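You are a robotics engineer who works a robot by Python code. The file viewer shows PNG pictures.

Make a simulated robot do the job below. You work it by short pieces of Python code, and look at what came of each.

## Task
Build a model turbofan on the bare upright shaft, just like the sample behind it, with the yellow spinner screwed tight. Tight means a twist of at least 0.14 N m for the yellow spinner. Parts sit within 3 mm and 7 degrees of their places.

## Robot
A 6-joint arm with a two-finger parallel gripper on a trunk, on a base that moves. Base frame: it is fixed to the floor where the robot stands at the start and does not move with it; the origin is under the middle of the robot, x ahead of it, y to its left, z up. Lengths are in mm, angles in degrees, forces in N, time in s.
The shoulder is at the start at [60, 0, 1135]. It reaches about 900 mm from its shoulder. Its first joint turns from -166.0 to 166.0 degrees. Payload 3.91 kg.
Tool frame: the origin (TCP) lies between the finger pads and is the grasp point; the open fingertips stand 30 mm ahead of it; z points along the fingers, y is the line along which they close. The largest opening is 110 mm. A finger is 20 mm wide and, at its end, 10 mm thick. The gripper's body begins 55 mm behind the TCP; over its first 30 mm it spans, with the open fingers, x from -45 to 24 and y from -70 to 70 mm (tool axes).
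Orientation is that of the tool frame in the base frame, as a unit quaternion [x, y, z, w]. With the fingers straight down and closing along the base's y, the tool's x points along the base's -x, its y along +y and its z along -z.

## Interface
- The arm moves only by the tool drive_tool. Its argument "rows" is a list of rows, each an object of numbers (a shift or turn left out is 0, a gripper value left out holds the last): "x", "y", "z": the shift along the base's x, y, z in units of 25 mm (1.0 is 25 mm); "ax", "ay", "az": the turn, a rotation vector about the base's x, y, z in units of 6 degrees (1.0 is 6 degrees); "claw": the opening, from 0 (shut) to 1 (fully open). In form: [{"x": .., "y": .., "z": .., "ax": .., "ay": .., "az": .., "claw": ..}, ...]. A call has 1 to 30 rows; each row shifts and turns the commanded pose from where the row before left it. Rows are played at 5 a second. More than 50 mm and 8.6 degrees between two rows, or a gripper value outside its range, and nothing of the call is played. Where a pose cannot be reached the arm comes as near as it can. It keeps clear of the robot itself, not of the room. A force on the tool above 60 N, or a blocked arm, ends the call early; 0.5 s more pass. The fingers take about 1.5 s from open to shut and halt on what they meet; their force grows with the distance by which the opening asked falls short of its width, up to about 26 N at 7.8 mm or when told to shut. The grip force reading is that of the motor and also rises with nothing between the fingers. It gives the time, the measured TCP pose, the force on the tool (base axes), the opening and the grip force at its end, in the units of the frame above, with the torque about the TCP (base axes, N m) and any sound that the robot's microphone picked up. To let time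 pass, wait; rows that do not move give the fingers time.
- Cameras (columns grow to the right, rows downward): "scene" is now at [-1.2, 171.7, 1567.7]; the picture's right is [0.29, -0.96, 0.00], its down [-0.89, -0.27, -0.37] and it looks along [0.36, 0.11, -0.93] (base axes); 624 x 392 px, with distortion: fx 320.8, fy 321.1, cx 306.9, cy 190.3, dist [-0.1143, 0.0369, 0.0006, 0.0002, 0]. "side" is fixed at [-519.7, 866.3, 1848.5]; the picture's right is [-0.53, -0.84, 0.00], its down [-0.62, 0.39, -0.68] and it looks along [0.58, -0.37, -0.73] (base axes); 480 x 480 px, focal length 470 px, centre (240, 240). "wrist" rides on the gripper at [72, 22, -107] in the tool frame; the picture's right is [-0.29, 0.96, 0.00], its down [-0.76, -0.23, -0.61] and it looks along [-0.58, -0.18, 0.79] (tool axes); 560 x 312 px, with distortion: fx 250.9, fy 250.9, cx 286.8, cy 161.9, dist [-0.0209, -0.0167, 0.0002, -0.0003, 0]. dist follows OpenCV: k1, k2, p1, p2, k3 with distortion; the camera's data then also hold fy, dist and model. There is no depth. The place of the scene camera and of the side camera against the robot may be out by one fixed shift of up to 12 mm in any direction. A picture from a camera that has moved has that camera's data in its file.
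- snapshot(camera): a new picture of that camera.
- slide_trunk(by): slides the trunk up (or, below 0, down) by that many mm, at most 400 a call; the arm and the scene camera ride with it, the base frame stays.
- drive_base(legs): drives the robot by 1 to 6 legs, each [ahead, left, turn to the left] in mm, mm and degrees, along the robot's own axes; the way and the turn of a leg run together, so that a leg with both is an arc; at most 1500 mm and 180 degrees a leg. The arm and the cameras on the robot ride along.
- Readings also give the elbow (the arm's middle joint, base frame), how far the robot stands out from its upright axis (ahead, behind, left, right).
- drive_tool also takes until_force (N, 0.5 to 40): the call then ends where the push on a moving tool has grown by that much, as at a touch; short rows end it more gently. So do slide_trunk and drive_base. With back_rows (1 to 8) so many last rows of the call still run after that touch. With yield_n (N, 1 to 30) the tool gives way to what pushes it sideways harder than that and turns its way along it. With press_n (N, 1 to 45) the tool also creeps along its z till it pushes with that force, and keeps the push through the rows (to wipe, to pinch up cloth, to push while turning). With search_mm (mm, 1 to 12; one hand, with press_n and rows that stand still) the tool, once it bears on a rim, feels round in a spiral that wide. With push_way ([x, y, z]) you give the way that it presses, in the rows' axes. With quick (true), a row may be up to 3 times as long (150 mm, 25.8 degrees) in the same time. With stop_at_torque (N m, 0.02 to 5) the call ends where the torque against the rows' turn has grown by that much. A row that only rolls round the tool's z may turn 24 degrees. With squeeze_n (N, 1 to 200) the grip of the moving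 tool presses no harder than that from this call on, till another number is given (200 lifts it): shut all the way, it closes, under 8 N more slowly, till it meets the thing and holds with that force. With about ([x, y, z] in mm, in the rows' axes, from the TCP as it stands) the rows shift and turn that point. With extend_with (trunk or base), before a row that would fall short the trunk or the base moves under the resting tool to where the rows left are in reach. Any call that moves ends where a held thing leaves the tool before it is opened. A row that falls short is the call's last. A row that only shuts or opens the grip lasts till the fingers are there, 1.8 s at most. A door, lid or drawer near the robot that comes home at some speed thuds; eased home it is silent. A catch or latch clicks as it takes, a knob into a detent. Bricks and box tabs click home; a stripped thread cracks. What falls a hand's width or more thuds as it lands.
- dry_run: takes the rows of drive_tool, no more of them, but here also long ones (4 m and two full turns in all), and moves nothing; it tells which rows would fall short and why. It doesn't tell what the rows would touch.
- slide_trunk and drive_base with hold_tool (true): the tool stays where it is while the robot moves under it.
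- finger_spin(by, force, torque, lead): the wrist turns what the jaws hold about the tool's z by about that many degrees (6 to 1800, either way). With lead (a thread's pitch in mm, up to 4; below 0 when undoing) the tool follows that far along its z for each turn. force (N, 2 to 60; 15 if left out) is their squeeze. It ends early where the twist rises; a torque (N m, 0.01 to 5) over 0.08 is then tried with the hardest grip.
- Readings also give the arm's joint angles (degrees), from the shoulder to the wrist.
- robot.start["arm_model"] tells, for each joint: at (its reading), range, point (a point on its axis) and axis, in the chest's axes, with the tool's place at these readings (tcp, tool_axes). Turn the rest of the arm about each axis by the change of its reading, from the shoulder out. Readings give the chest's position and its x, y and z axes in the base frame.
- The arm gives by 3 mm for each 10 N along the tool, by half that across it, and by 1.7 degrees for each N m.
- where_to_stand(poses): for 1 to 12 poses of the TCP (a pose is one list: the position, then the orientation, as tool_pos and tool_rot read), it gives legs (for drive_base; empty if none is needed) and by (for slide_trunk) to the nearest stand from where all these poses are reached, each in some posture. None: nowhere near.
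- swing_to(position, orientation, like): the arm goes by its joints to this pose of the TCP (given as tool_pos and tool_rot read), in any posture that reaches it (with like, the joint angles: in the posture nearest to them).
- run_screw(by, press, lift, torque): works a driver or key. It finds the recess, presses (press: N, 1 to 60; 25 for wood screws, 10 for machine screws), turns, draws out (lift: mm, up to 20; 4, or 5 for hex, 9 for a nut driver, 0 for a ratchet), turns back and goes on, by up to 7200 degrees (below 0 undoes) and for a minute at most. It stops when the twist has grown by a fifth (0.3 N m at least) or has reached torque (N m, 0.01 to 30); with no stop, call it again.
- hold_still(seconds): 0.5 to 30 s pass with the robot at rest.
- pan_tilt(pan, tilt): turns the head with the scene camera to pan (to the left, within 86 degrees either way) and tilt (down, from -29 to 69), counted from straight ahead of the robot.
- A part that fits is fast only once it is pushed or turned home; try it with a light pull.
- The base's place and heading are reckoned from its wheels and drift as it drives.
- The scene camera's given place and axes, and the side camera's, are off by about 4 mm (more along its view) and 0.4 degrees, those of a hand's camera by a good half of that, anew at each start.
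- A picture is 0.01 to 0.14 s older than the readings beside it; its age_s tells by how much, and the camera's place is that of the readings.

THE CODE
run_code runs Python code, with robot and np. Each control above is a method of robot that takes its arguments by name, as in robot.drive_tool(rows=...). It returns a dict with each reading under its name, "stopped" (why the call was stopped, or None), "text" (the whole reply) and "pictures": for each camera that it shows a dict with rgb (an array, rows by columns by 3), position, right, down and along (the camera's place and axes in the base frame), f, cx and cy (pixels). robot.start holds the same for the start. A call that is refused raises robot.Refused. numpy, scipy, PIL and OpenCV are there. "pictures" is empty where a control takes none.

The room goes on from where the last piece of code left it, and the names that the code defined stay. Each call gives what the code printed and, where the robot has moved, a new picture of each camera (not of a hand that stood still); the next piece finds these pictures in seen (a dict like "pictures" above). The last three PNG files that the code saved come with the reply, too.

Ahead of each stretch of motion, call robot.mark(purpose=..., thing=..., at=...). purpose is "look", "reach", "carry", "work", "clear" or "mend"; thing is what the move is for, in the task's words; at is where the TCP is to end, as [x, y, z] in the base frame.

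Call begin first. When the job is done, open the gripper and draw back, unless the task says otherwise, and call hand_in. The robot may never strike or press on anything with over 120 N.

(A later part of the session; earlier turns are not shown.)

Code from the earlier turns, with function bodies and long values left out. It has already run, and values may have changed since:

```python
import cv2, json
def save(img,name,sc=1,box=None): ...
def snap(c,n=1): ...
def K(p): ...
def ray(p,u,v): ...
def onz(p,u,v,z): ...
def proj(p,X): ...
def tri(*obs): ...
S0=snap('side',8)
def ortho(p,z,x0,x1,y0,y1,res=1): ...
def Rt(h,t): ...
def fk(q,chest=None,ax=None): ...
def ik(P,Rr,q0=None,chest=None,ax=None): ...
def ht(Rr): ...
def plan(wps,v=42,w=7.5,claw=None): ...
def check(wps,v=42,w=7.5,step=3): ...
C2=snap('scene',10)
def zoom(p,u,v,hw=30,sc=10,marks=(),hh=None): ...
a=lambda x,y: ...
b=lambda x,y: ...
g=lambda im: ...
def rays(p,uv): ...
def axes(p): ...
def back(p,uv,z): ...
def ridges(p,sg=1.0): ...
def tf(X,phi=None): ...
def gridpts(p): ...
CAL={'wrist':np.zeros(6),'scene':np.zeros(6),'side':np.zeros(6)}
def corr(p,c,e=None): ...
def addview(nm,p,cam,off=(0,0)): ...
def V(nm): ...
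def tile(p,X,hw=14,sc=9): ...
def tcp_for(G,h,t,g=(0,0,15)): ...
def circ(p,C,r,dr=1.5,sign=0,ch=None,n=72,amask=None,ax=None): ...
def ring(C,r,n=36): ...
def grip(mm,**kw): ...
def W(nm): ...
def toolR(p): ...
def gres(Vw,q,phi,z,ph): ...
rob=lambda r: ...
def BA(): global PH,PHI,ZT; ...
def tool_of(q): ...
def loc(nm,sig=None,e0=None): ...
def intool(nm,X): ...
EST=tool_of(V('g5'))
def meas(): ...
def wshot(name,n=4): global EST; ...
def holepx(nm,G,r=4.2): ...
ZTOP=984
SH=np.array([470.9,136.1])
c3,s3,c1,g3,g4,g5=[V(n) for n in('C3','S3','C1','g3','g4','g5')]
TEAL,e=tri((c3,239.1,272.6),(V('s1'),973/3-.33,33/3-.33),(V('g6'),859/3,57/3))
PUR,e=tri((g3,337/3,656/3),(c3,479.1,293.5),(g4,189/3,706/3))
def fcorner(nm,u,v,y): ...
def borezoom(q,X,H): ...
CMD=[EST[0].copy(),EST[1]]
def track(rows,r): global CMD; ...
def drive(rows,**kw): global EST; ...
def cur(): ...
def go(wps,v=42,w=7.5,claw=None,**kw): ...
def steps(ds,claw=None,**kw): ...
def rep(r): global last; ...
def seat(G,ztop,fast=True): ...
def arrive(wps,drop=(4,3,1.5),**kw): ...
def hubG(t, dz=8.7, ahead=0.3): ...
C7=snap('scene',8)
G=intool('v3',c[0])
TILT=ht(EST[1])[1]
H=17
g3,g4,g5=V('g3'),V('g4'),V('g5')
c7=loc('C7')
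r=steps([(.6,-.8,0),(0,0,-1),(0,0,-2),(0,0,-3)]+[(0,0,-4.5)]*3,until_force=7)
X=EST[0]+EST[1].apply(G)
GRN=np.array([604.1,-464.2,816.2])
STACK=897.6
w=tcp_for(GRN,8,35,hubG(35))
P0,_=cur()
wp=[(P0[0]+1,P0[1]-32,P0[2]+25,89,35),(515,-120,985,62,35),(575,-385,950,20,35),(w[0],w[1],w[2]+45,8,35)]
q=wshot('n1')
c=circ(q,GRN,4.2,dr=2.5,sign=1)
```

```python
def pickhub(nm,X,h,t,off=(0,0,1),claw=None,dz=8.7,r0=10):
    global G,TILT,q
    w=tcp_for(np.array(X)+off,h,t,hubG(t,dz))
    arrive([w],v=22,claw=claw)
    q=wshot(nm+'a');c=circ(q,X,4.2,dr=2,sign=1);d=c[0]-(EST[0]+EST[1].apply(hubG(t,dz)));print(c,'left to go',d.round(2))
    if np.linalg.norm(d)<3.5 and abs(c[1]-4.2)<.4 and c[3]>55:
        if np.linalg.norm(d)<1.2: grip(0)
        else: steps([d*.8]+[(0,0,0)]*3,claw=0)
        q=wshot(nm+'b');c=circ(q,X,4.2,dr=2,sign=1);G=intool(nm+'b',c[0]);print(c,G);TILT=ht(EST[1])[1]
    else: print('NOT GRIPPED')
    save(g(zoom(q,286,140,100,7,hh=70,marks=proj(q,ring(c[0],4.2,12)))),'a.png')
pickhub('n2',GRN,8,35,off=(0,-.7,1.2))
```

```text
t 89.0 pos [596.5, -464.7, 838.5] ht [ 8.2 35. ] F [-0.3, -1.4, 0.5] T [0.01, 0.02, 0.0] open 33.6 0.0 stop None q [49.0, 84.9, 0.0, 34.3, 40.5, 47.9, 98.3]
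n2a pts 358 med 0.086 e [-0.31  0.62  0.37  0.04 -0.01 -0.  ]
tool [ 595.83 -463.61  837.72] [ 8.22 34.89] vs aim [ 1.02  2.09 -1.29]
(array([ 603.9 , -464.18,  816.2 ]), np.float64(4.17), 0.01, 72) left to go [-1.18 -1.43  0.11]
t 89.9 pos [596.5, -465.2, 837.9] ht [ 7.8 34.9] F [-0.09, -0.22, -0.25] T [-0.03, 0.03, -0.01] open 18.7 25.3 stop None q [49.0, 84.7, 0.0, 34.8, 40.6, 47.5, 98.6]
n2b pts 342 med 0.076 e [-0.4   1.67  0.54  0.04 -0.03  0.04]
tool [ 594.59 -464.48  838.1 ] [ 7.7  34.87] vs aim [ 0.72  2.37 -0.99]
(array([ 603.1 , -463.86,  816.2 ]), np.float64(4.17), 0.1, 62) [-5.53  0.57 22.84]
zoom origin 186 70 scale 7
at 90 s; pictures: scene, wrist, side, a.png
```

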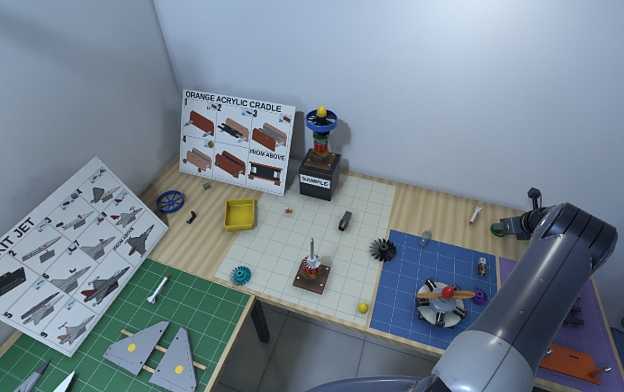

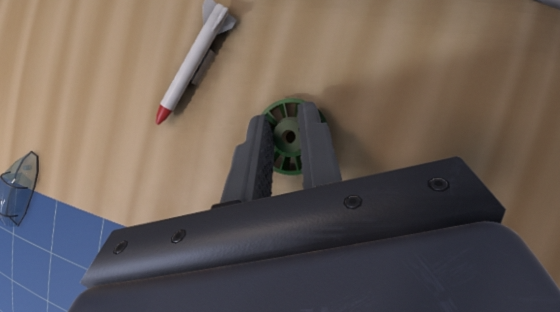

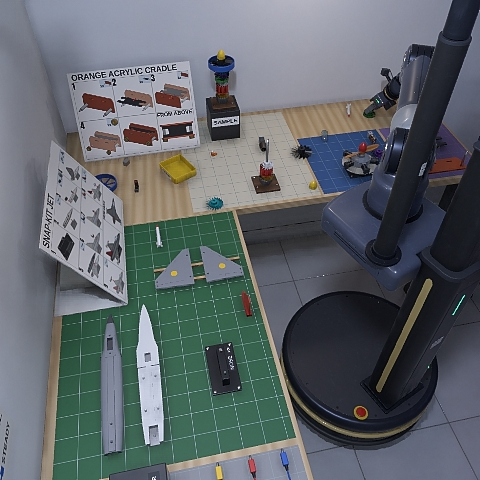

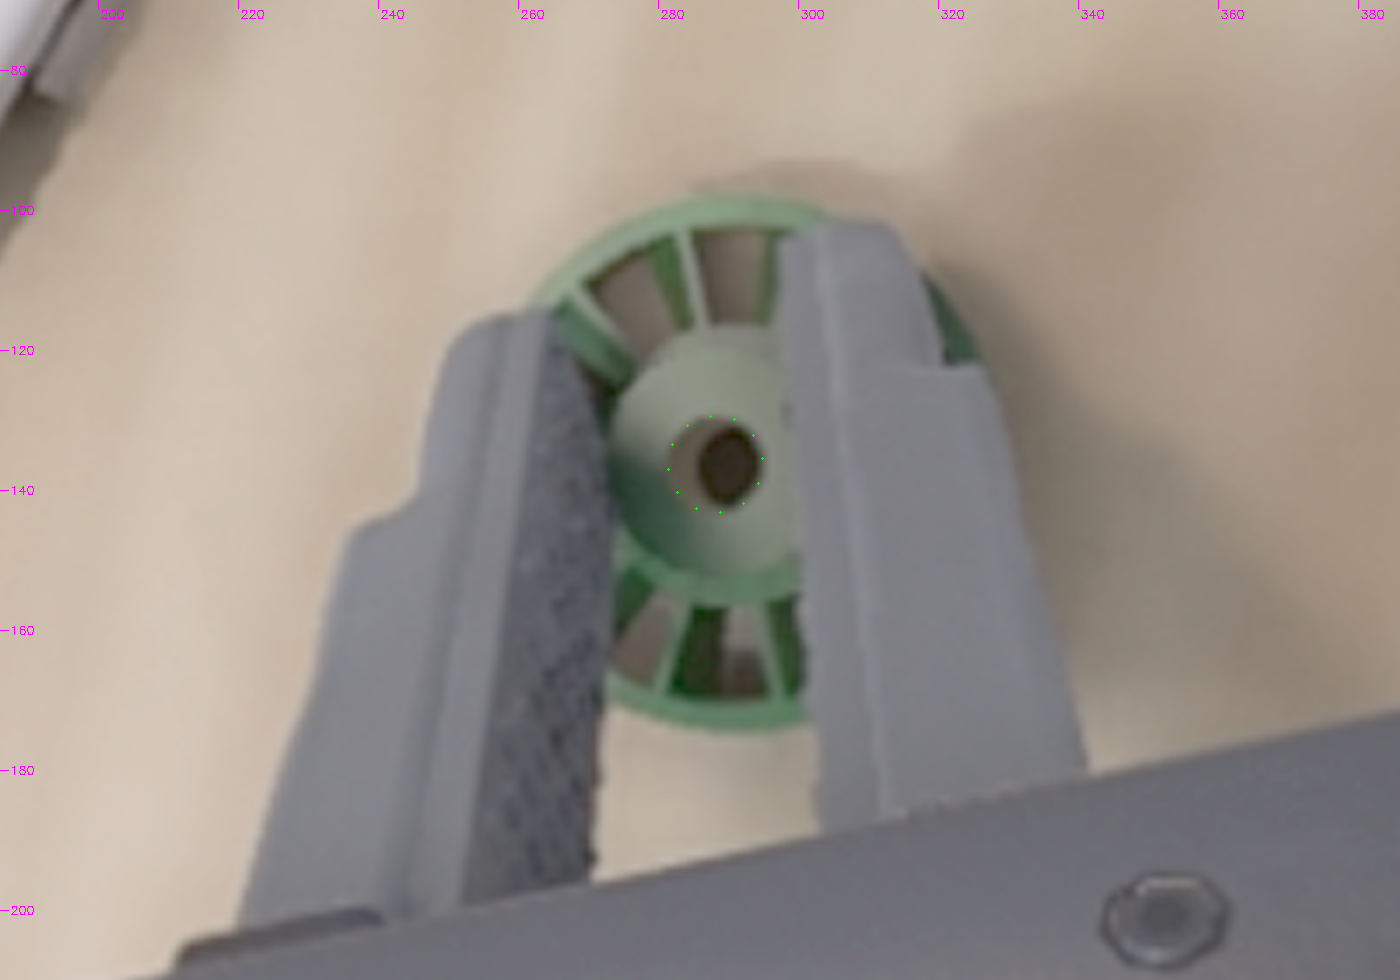

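```python
H=17;OFF=np.array([.25,.5]);hd=78
w=tcp_for([*(SH-OFF),ZTOP+H+5],hd,TILT,G)
robot.mark(purpose='carry',thing='green stator ring',at=tcp_for([*SH,STACK+H],hd,TILT,G)[:3])
P0,_=cur()
wp=[(P0[0]-5,P0[1]+8,P0[2]+60,9,TILT),(555,-290,995,32,TILT),(485,60,1042,72,TILT),w]
arrive(wp,v=44)
q=wshot('n4');X=EST[0]+EST[1].apply(G);print(X,circ(q,X,4.2));borezoom(q,X,H)
```

```text
t 95.1 pos [470.5, 126.1, 1026.2] ht [78.1 35.1] F [-0.1, 0.2, 0.4] T [0.0, 0.04, -0.03] open 18.7 26.5 stop None q [-1.6, 32.9, 0.0, 102.8, 49.6, 47.4, 67.8]
n4 pts 2447 med 0.072 e [0.09 0.24 0.08 0.06 0.1  0.1 ]
tool [ 469.    126.87 1026.8 ] [78.23 35.05] vs aim [ 0.68 -0.51 -1.11]
[ 471.22148656  135.18012398 1004.91903352] (array([ 471.08,  135.05, 1004.92]), np.float64(4.25), 0.15, 62)
zoom origin 271 119 scale 14
zoom origin 293 217 scale 14
zoom origin 248 118 scale 14
at 95 s; pictures: scene, wrist, side, b.png
```

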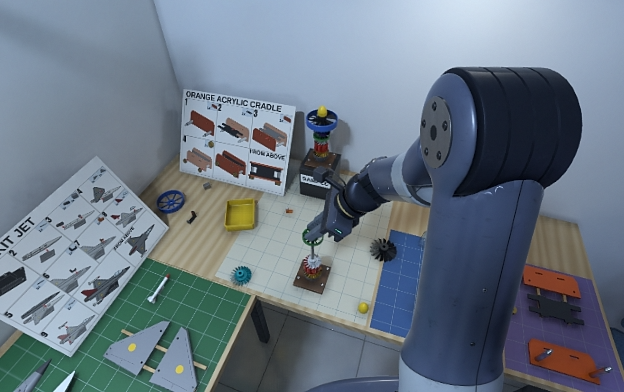

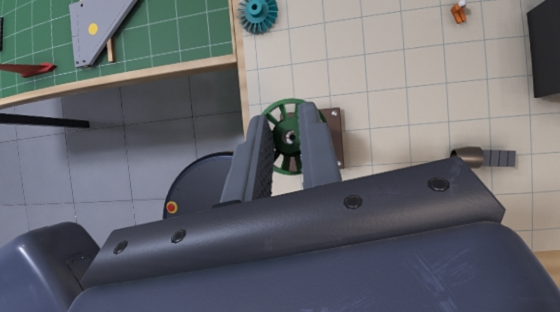

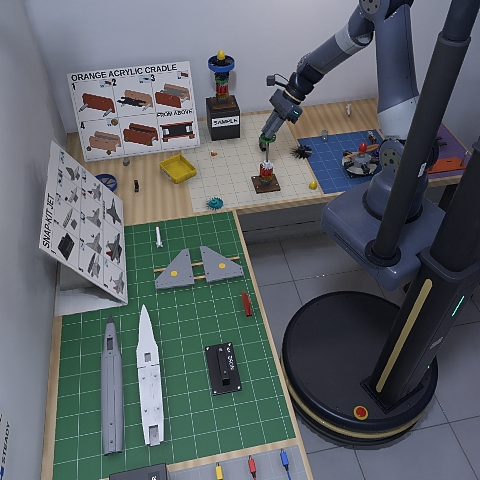

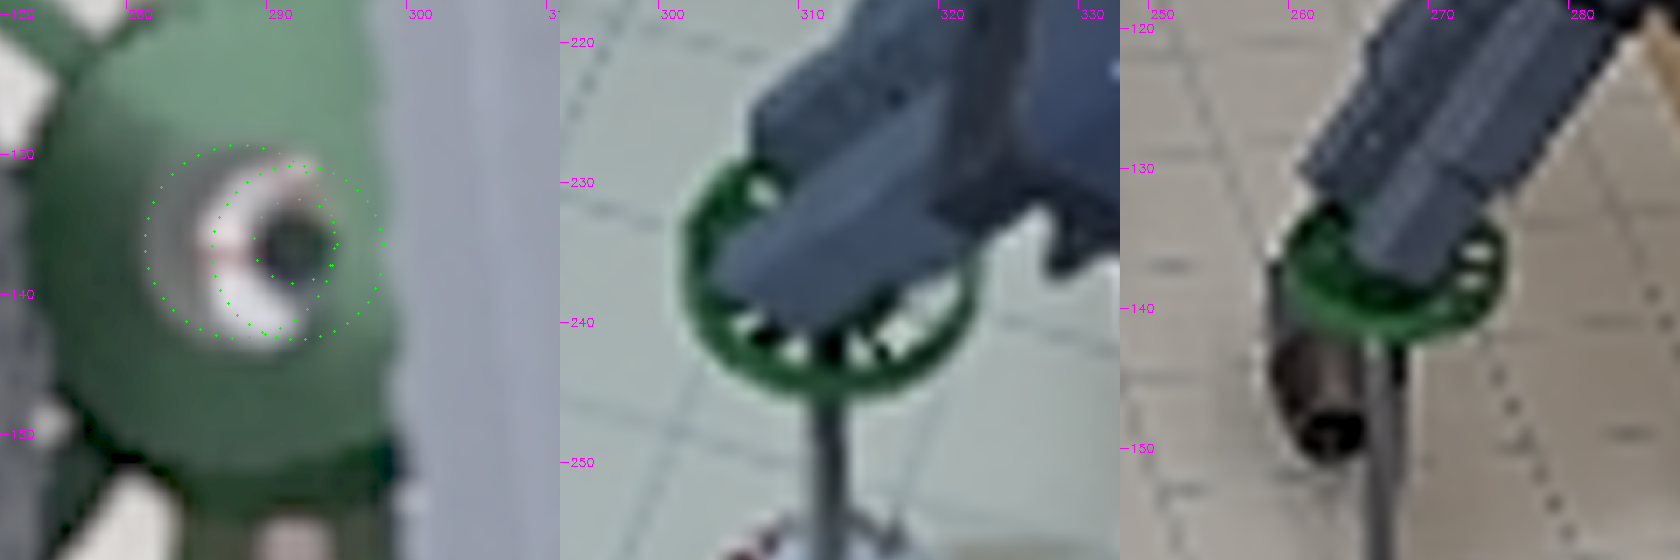

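```python
def thread(dx,dy,n=5):
    r=steps([(dx,dy,-2.5),(0,0,-3),(0,0,-3),(0,0,-3),(0,0,-3)]+[(0,0,-4.5)]*(n-2),until_force=7)
    if not r['stopped']: seat(G,STACK+H+1)
thread(0,.25)
q=wshot('n5');X=EST[0]+EST[1].apply(G);print(X)
g1=V('g1');c7=V('C7')
print('prop tips',tri((g1,265/3,597/3),(c3,475.3,294.3),(s3,378.5,144.6)),tri((g1,113/3,280/3),(s3,344.5,156.5)))
print('spinner',tri((g1,70/3,412/3),(s3,363,142.5)))
print('cyl head',tri((g4,(0+90)/2/3,(650+735)/2/3),(g3,(0+80)/2/3+105/3,(450+515)/2/3)))
print('purple',PUR)
save(np.hstack([ortho(c7,830,250,600,-450,-100,.5),ortho(V('start'),830,250,600,-450,-100,.5)]),'a.png')
```

```text
t 97.2 pos [468.9, 127.3, 999.9] ht [78. 35.] F [0.6, -1.5, 1.9] T [-0.08, -0.02, 0.02] open 18.7 25.7 stop None q [-1.9, 36.6, 0.0, 103.7, 53.0, 44.2, 63.1]
t 98.7 pos [469.2, 128.9, 944.5] ht [78. 35.] F [0.6, -2.4, 0.4] T [-0.05, -0.04, -0.01] open 18.7 25.1 stop None q [-1.8, 44.5, 0.0, 103.8, 60.4, 39.8, 53.1]
t 100.5 pos [471.0, 126.9, 936.4] ht [78. 35.] F [-0.2, -1.9, -0.5] T [-0.04, -0.02, -0.01] open 18.7 26.6 stop stopped in row 6: the force on the tool changed by as much as was asked; the commanded pose now lies on the row's line, as far along as the tool got q [-1.9, 45.9, 0.0, 103.7, 61.7, 39.2, 51.4]
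n5 pts 1999 med 0.057 e [-0.31  0.64  0.07 -0.04 -0.02 -0.02]
tool [468.57 128.06 936.13] [78.15 34.82] vs aim [ 0.25  0.42 -0.28]
[470.83190827 136.27286976 914.22251545]
prop tips (array([ 360.6, -261.4,  876.8]), [0.9, 0.7, 0.3]) (array([ 370. , -115.5,  878.5]), [0.6, 0.6])
spinner (array([ 364.6, -186.7,  911.2]), [1.5, 1.5])
cyl head (array([ 493.2, -383.8,  937.2]), [16.4, 16.4])
purple [ 388.9 -308.3  816.3]
at 100 s; pictures: scene, wrist, side, a.png
```

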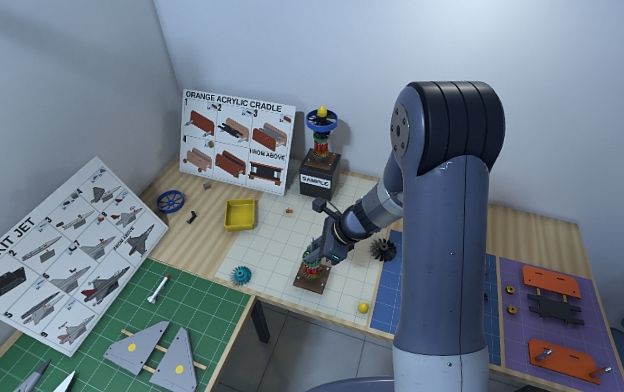

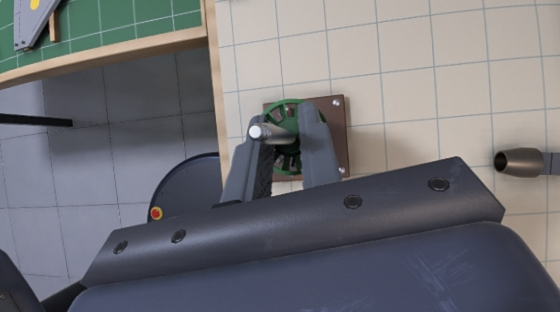

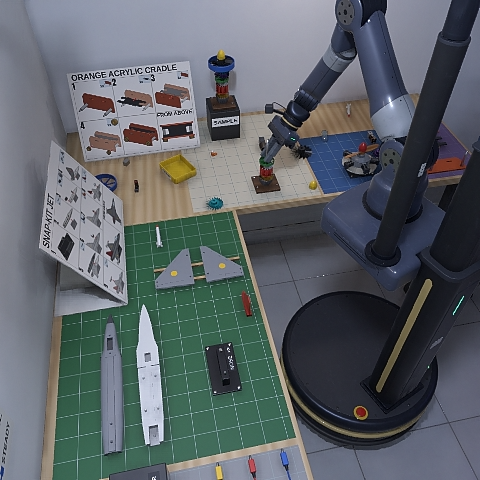

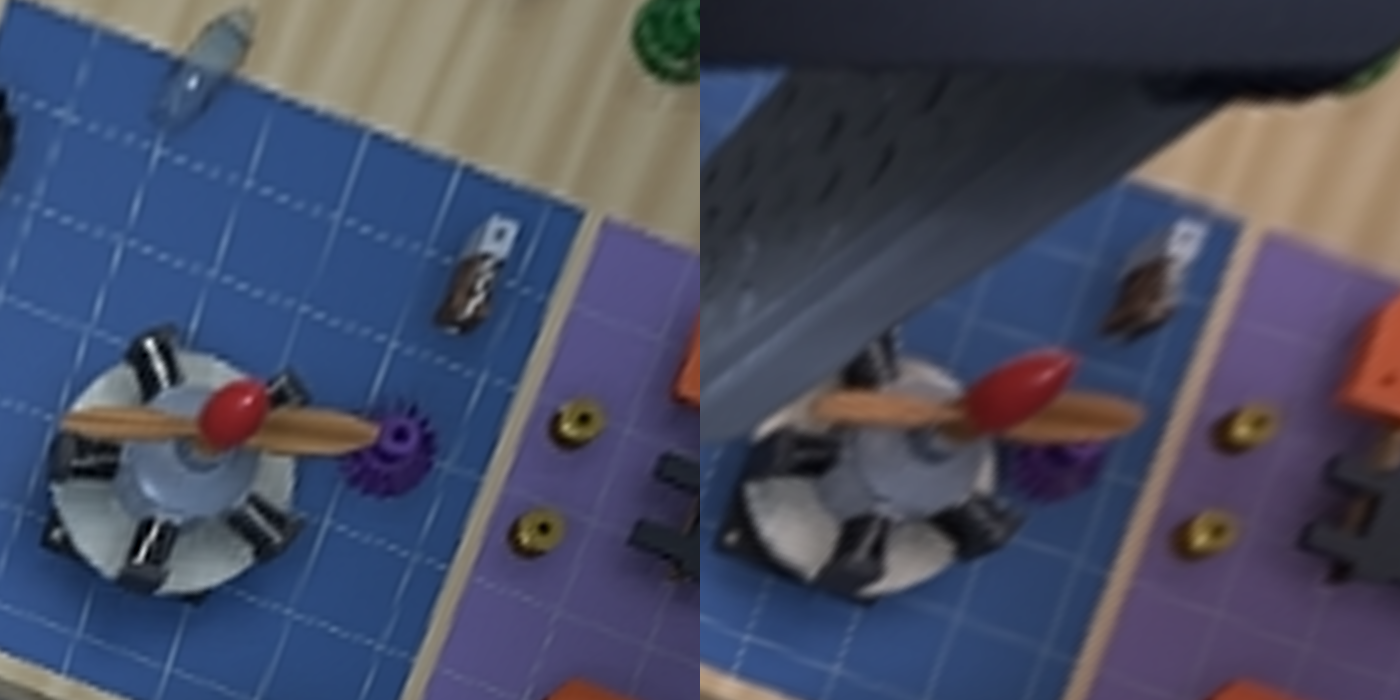

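```python
STACK=914.4
robot.mark(purpose='clear',thing='green stator ring',at=[float(x) for x in CMD[0]])
grip(34)
w=tcp_for(PUR,70,35,hubG(35));P0,_=cur()
wp=[(P0[0]-7,P0[1]-33,P0[2]+25,78,35),(440,-130,1000,75,35),(395,-300,958,71,35),(w[0],w[1],w[2]+55,70,35)]
check(wp)
robot.mark(purpose='reach',thing='purple compressor disc',at=w[:3])
go(wp)
q=wshot('p1');c=circ(q,PUR,4.2,dr=2.5,sign=1);print(c)
save(zoom(q,280,156,280,3,hh=156,marks=proj(q,ring(PUR,10))),'a.png')
```

```text
t 101.0 pos [470.4, 128.9, 935.3] ht [78.2 34.8] F [0.41, -0.32, -0.13] T [-0.01, 0.01, -0.01] open 34.0 0.1 stop None q [-2.0, 46.0, 0.0, 103.7, 61.8, 39.1, 51.4]
15 rows
[466. 116. 947.  78.  35.] [ -0.2  43.8   0.  104.7  59.9  40.3  52. ] 0.0
[453.  13. 984.  77.  35.] [ 15.5  38.2   0.  104.7  48.   50.4  51.2] 0.0
[ 443. -104.  999.   75.   35.] [31.7 39.4  0.  97.7 38.8 61.  48. ] 0.0
[ 420. -221.  990.   73.   35.] [45.7 45.8  0.  87.1 32.5 69.2 43.3] 0.0
[ 390. -311.  932.   70.   35.] [55.5 57.4  0.  76.6 29.4 70.9 38. ] 0.0
[ 385. -317.  893.   70.   35.] [56.4 62.4  0.  75.2 29.9 67.9 35.8] 0.0
every row is in reach
t 105.1 pos [385.9, -315.1, 891.3] ht [70.1 34.9] F [-0.5, 0.7, 0.8] T [0.0, -0.02, 0.0] open 34.0 0.0 stop None q [56.1, 62.6, 0.0, 75.1, 29.8, 67.7, 36.0]
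p1 pts 1266 med 0.045 e [ 0.39 -0.29  0.35  0.06 -0.11  0.09]
tool [ 386.   -315.86  891.3 ] [70.21 34.94] vs aim [ 0.75  1.02 -1.61]
(array([ 388.8 , -308.53,  816.3 ]), np.float64(4.05), 0.06, 72)
zoom origin 0 0 scale 3
at 105 s; pictures: scene, wrist, side, a.png
```

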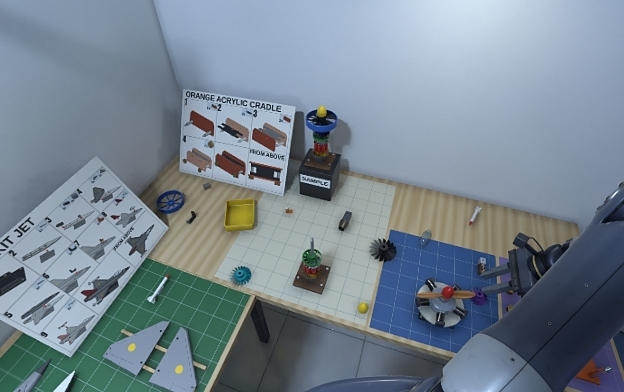

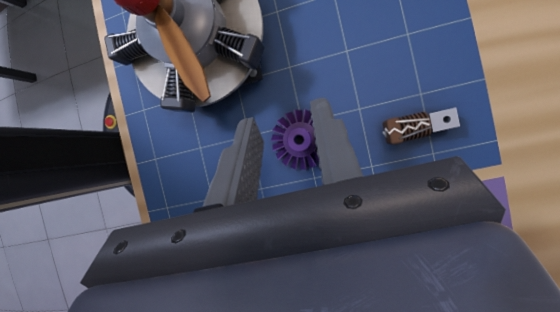

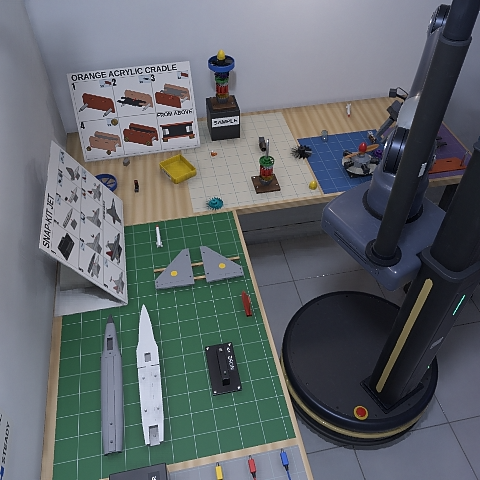

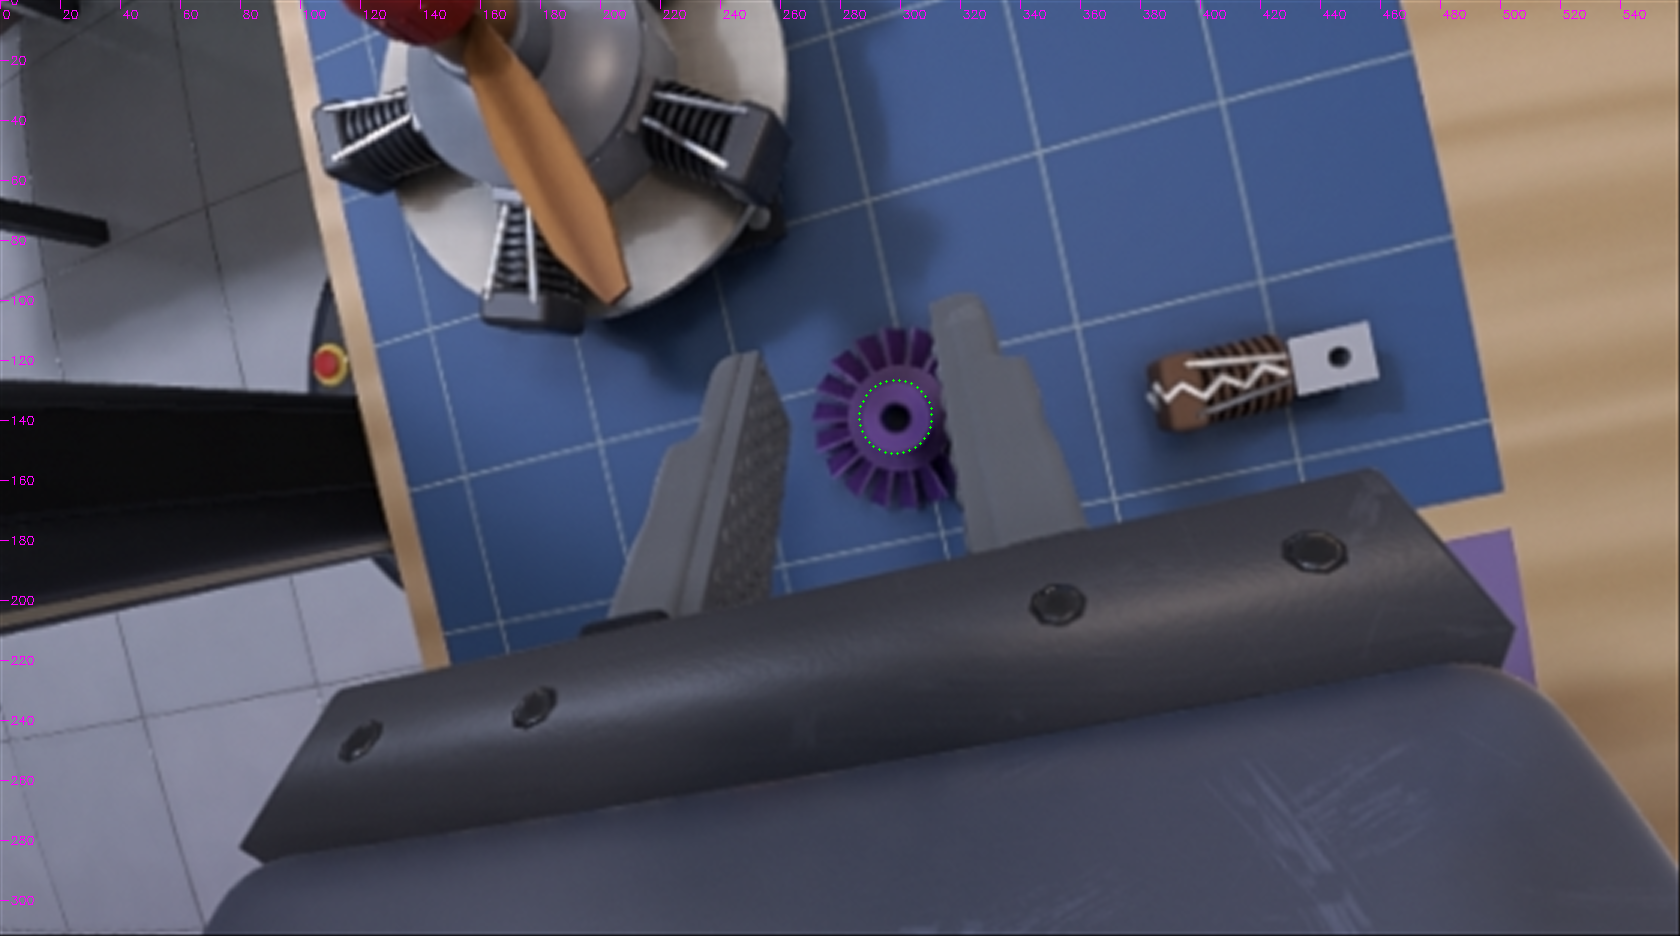

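```python
pickhub('p2',c[0],70,35,off=(-.6,-.8,1.2))
```

```text
t 107.0 pos [384.7, -318.0, 839.2] ht [70.1 34.9] F [-0.7, 0.0, -1.1] T [0.02, -0.01, 0.01] open 34.0 0.0 stop None q [56.3, 69.5, 0.0, 72.5, 30.7, 64.2, 33.5]
p2a pts 1293 med 0.055 e [-0.06  0.41 -0.66  0.06  0.06  0.02]
tool [ 384.71 -317.35  838.69] [70.22 34.9 ] vs aim [ 0.17  0.56 -0.42]
(array([ 388.83, -308.53,  816.3 ]), np.float64(4.21), 0.01, 72) left to go [ 0.54  0.25 -0.76]
t 107.7 pos [385.1, -317.5, 839.4] ht [70.1 34.9] F [-0.46, -0.25, 0.33] T [0.01, 0.02, -0.02] open 17.9 26.1 stop None q [56.2, 69.4, 0.0, 72.5, 30.7, 64.2, 33.6]
p2b pts 1336 med 0.056 e [-0.06  0.4  -0.62  0.06  0.06  0.01]
tool [ 385.2  -317.01  839.24] [70.23 34.92] vs aim [0.49 0.34 0.55]
(array([ 388.68, -308.52,  816.3 ]), np.float64(4.22), 0.01, 72) [-5.62  0.45 24.06]
zoom origin 186 70 scale 7
at 108 s; pictures: scene, wrist, side, a.png
```

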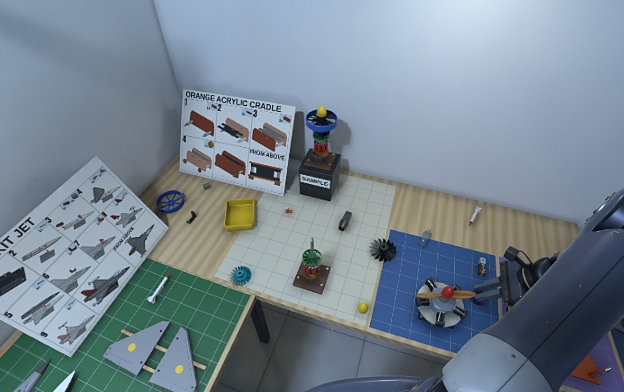

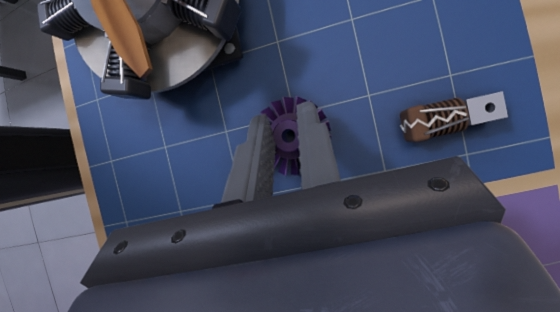

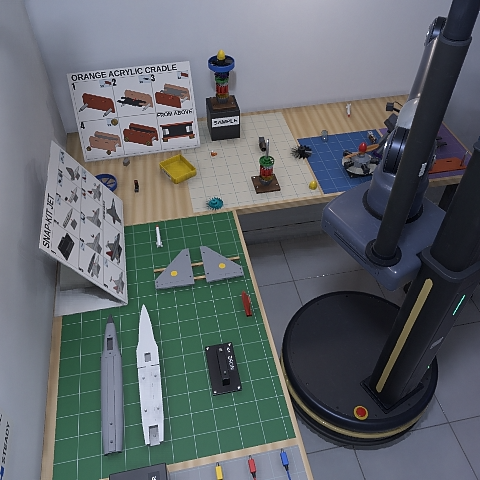

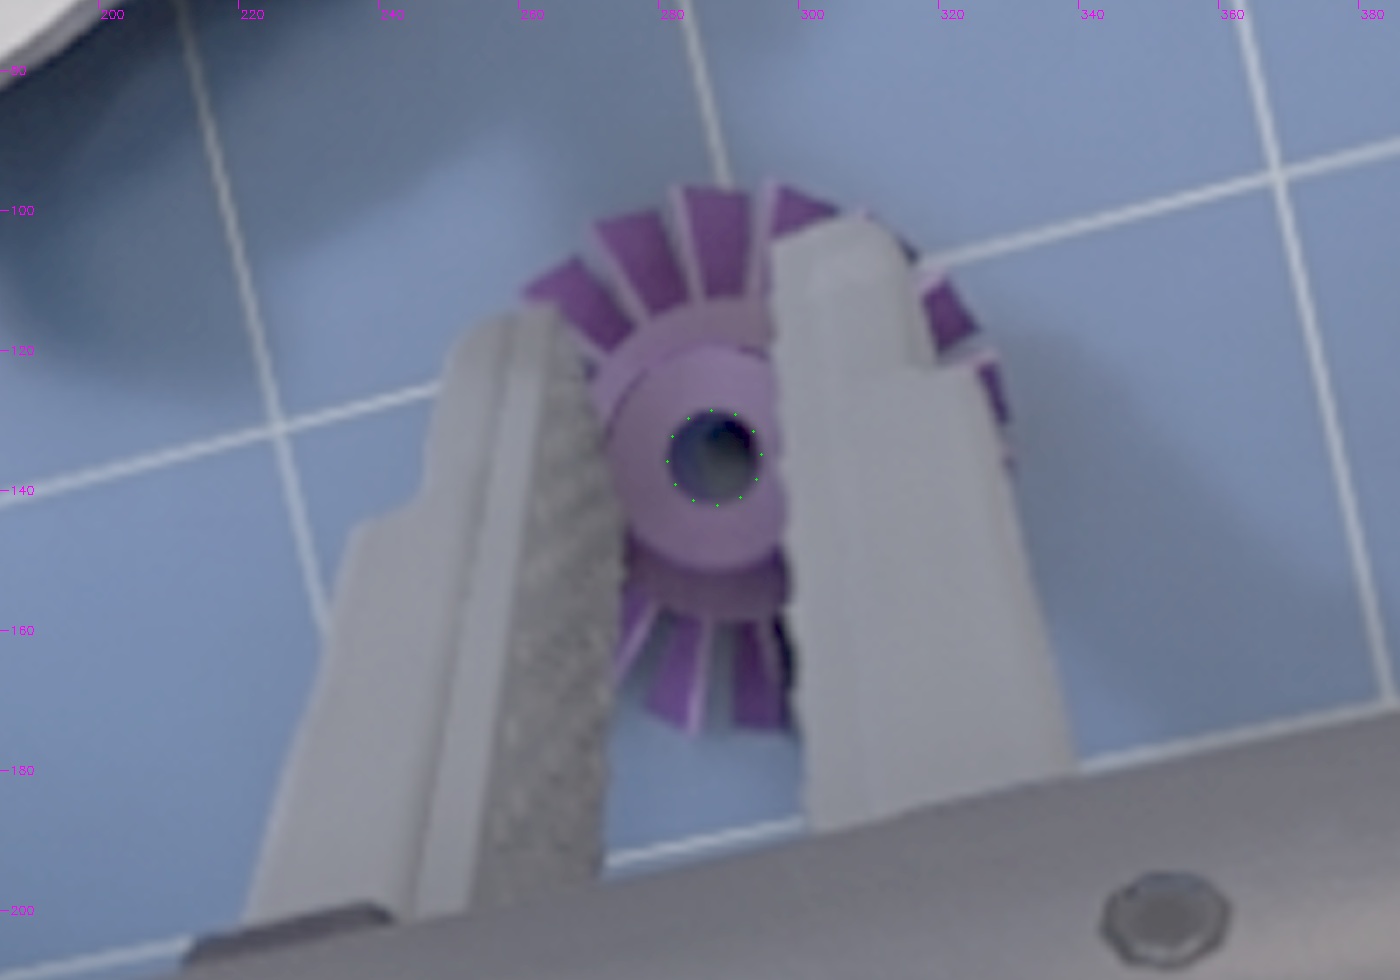

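```python
H=17;OFF=np.array([.2,.6]);hd=78
w=tcp_for([*(SH-OFF),ZTOP+H+5],hd,TILT,G)
robot.mark(purpose='carry',thing='purple compressor disc',at=tcp_for([*SH,STACK+H],hd,TILT,G)[:3])
P0,_=cur()
wp=[(P0[0]+4,P0[1]-1,P0[2]+60,70,TILT),(403,-295,970,71,TILT),(435,-130,1025,74,TILT),(462,70,1042,77,TILT),w]
arrive(wp,v=44)
q=wshot('p4');X=EST[0]+EST[1].apply(G);print(X,circ(q,X,4.2));borezoom(q,X,H)
c2=corr(C2,CAL['scene']);addview('C2',C2,'scene');c2=loc('C2');addview('S0',S0,'side');s0=loc('S0')
tip,e=tri((c2,321.9,105.6),(s0,221.0,49.8));print('sample tip',tip,e)
scr,e=tri((c2,329.3,164.0),(s0,232.2,102.6));print('screw',scr,e,'mine',tri((V('start'),237+188/11,135+260/11),(V('s1'),292+132/11,100+517/11)))
```

```text
t 112.5 pos [468.8, 127.2, 1028.0] ht [78.1 34.8] F [-0.4, 0.1, -0.7] T [-0.01, -0.03, -0.01] open 17.9 25.7 stop None q [-1.8, 32.7, 0.0, 103.0, 49.5, 47.1, 68.1]
p4 pts 2440 med 0.068 e [ 0.01  0.63 -0.72  0.07 -0.    0.1 ]
tool [ 468.91  127.58 1027.51] [78.03 34.88] vs aim [ 0.55  0.95 -1.44]
[ 471.22695884  136.43656675 1004.55513979] (array([ 471.05,  136.49, 1004.56]), np.float64(4.3), 0.08, 61)
zoom origin 271 118 scale 14
zoom origin 292 217 scale 14
zoom origin 247 118 scale 14
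C2 pts 1955 med 0.084 e [ 0.01 -0.27  0.52  0.02  0.04  0.  ]
S0 pts 2588 med 0.133 e [ 0.01 -0.09  0.02  0.01  0.01 -0.  ]
sample tip [ 815.6   95.4 1124. ] [0.4, 0.4]
screw [791.2  68.7 928.2] [0.2, 0.2] mine (array([441.8, 111. , 810.8]), [0.2, 0.2])
at 112 s; pictures: scene, wrist, side, b.png
```

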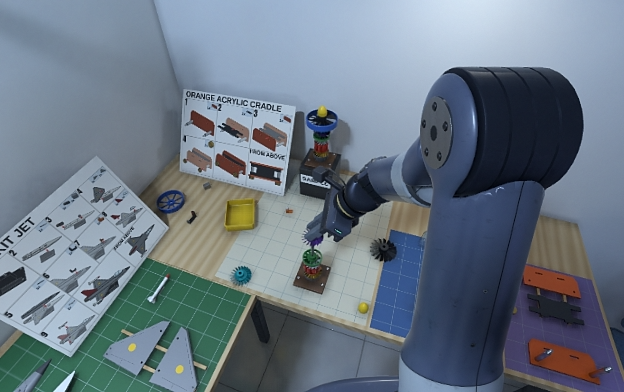

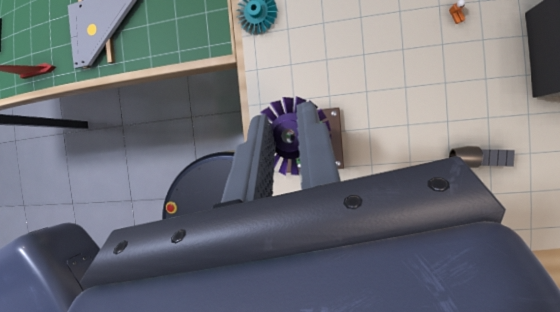

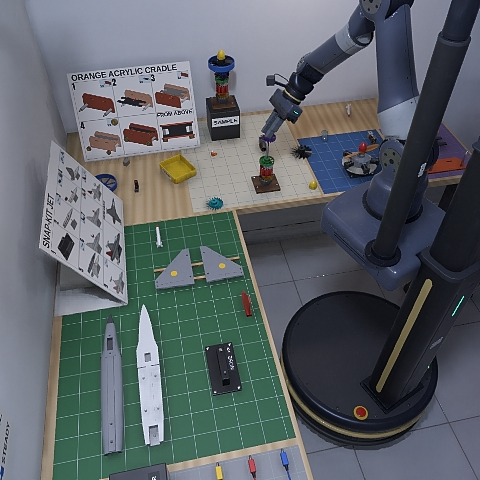

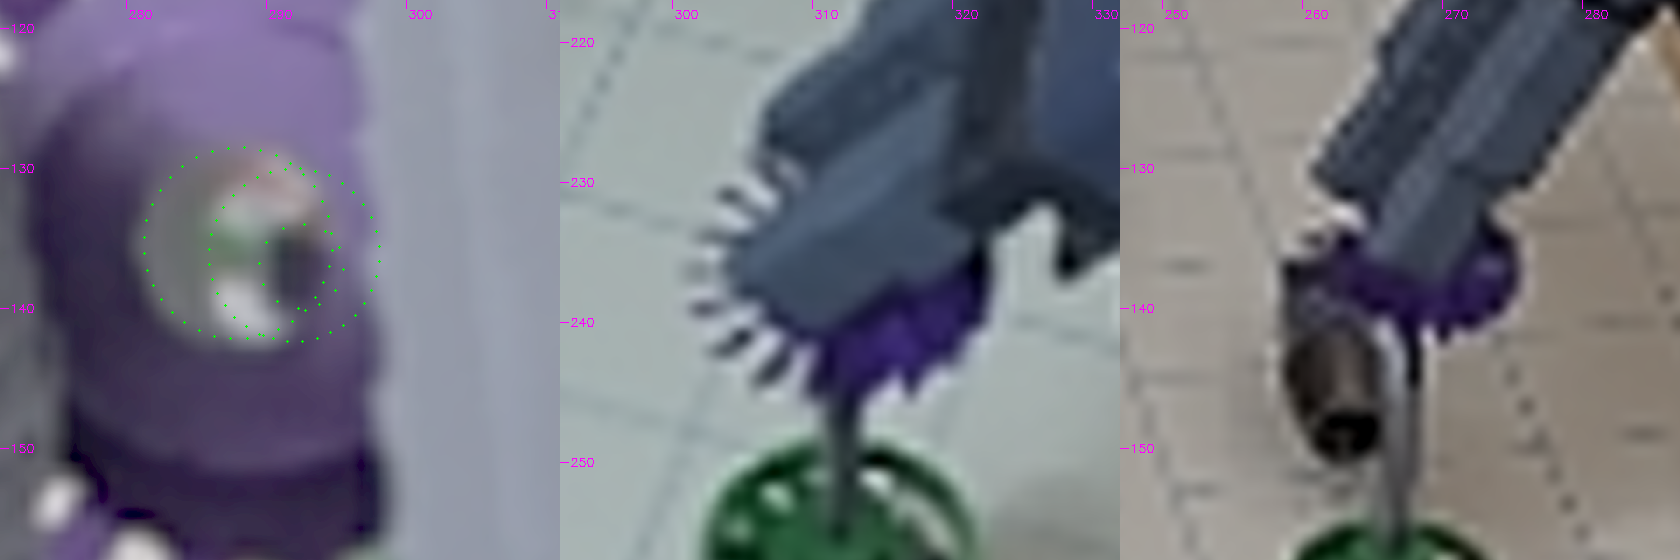

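```python
SX=np.array([818.5,93.8]);DZ=117.4
lay=[(835.3,22,(255,200,0)),(852.6,22,(255,0,0)),(880.3,21.5,(255,255,255)),(897.6,26,(0,255,0)),(914.4,26,(255,0,255)),(931.4,28,(0,255,255)),(948.4,45,(0,0,0)),(966,45,(0,0,0))]
ims=[]
for p,(u,v),sc in ((c2,(321,135),16),(s0,(221,78),16)):
    im=g(zoom(p,u,v,20,sc,hh=32)).copy()
    for z,r_,col in lay:
        P=ring([*SX,z+DZ],r_,48);dv=p['position'][:2]-SX;P=P[(P[:,:2]-SX)@dv>0]
        for m in proj(p,P): cv2.circle(im,(int((m[0]-u+20)*sc),int((m[1]-v+32)*sc)),2,col,-1)
    ims.append(im)
save(np.hstack(ims),'a.png')
```

```text
zoom origin 301 103 scale 16
zoom origin 201 46 scale 16
at 112 s; pictures: a.png
```

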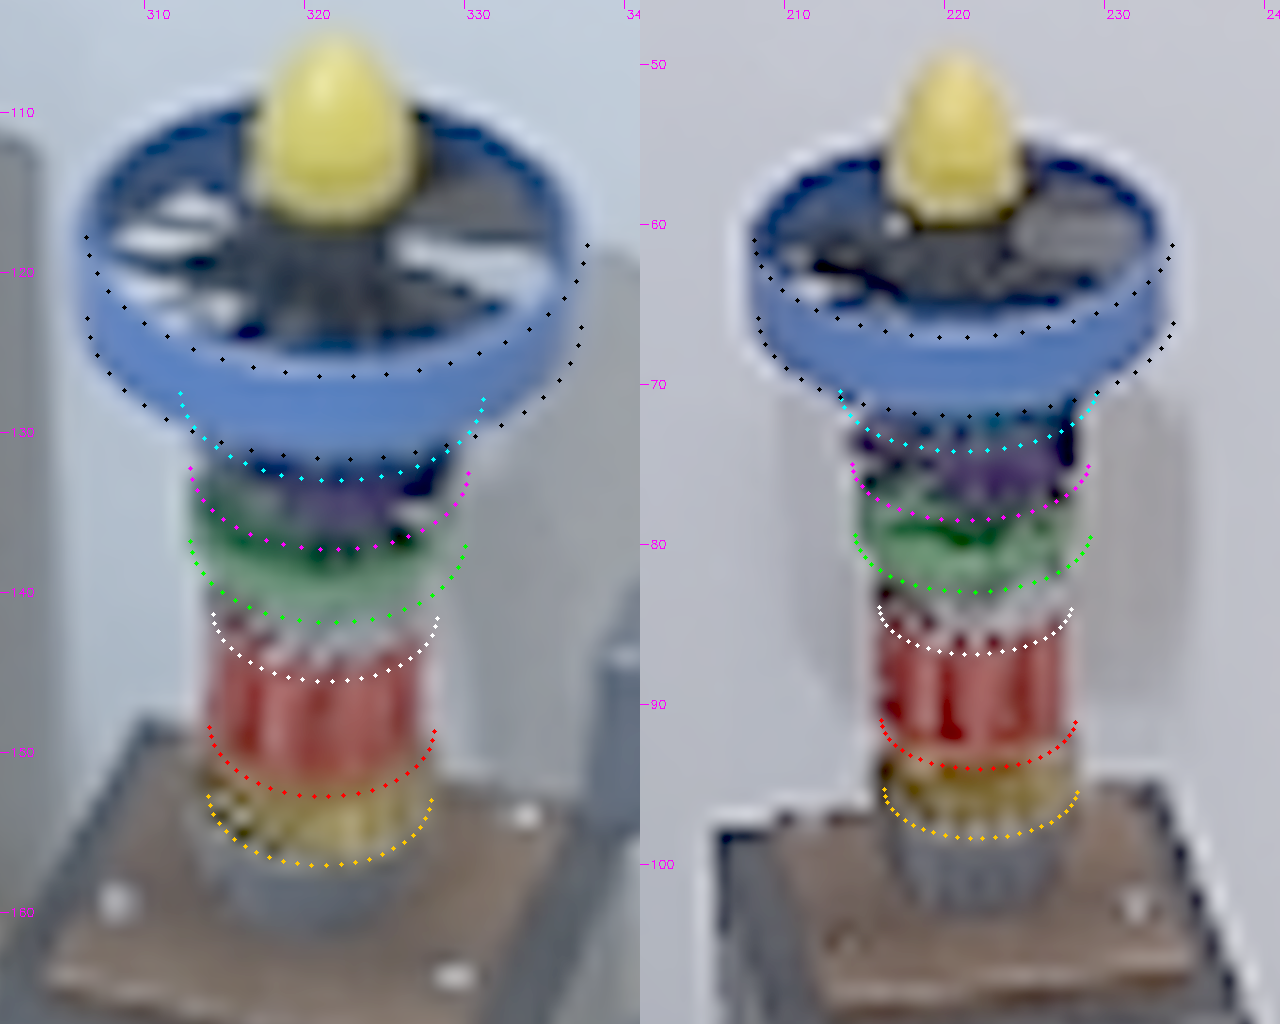

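```python
thread(0,-.1)
q=wshot('p5');X=EST[0]+EST[1].apply(G);print(X)
```

```text
t 114.5 pos [469.7, 126.1, 1000.5] ht [77.9 34.9] F [0.9, 0.3, -0.3] T [0.03, -0.01, 0.0] open 17.9 26.0 stop None q [-1.6, 36.4, 0.0, 103.8, 53.0, 44.2, 62.9]
t 115.6 pos [468.5, 127.4, 961.4] ht [78.1 34.8] F [1.1, -1.4, 0.1] T [-0.06, -0.04, -0.03] open 17.9 26.8 stop None q [-1.8, 41.9, 0.0, 104.1, 58.2, 40.8, 56.0]
t 117.4 pos [469.4, 126.1, 953.4] ht [78.  34.8] F [1.4, -2.2, 0.3] T [-0.08, -0.05, -0.01] open 17.9 25.7 stop stopped in row 6: the force on the tool changed by as much as was asked; the commanded pose now lies on the row's line, as far along as the tool got q [-1.8, 43.2, 0.0, 104.1, 59.4, 40.2, 54.4]
p5 pts 2044 med 0.068 e [ 1.03 -0.88  0.8  -0.01 -0.02  0.07]
tool [468.29 127.27 953.09] [78.01 34.81] vs aim [-0.07  0.74 -0.31]
[470.63722137 136.08854879 930.12792327]
at 117 s; pictures: scene, wrist, side
```

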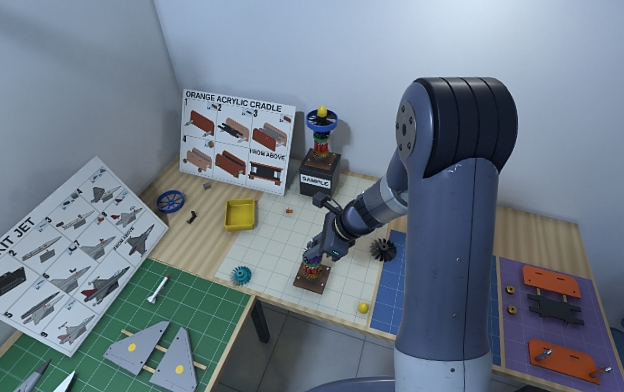

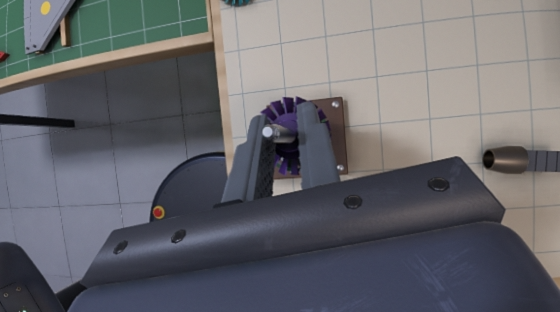

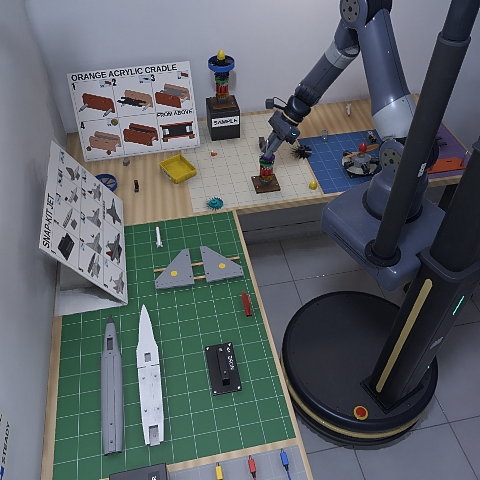

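```python
STACK=930.6
robot.mark(purpose='clear',thing='purple compressor disc',at=[float(x) for x in CMD[0]])
grip(34)
w=tcp_for(TEAL,90,20,hubG(20));P0,_=cur()
wp=[(P0[0],P0[1]-2,1018,79,33),(472,200,1042,84,26),(477,305,975,89,20),(w[0],w[1],w[2]+45,90,20)]
check(wp)
robot.mark(purpose='reach',thing='teal compressor disc',at=w[:3])
go(wp,v=38)
q=wshot('t1');c=circ(q,TEAL,4.2,dr=2.5,sign=1);print(c)
save(zoom(q,280,156,280,3,hh=156,marks=proj(q,ring(TEAL,10))),'a.png')
```

```text
t 118.1 pos [469.4, 126.4, 953.1] ht [78.1 34.7] F [0.26, -0.3, 0.02] T [-0.02, 0.03, -0.02] open 33.5 0.0 stop None q [-1.8, 43.3, 0.0, 104.0, 59.3, 40.2, 54.5]
11 rows
[468. 126. 970.  78.  35.] [ -1.6  40.8   0.  104.2  57.   41.4  57.3] 0.0
[ 471.  182. 1041.   83.   27.] [-12.6  32.1   0.   97.4  36.3  46.8  85.1] 0.0
[476. 289. 995.  88.  20.] [-27.8  42.8   0.   86.4  26.2  43.4 101.4] 0.0
[479. 332. 898.  90.  20.] [-32.1  56.9   0.   80.7  30.1  35.2  98.4] 0.0
[479. 334. 885.  90.  20.] [-32.2  58.7   0.   80.2  31.   34.1  97.4] 0.0
every row is in reach
t 120.9 pos [479.2, 335.6, 883.3] ht [89.9 20.2] F [-0.4, -0.2, -0.6] T [0.0, 0.02, -0.02] open 33.5 0.0 stop None q [-32.1, 58.8, 0.0, 80.0, 31.5, 34.2, 97.1]
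t1 pts 1105 med 0.08 e [-1.06  0.22 -0.29  0.03  0.04  0.01]
tool [478.61 335.22 883.6 ] [89.84 20.17] vs aim [-0.19  1.58 -0.91]
(array([479.46, 334.73, 816.6 ]), np.float64(4.17), 0.01, 68)
zoom origin 0 0 scale 3
at 121 s; pictures: scene, wrist, side, a.png
```

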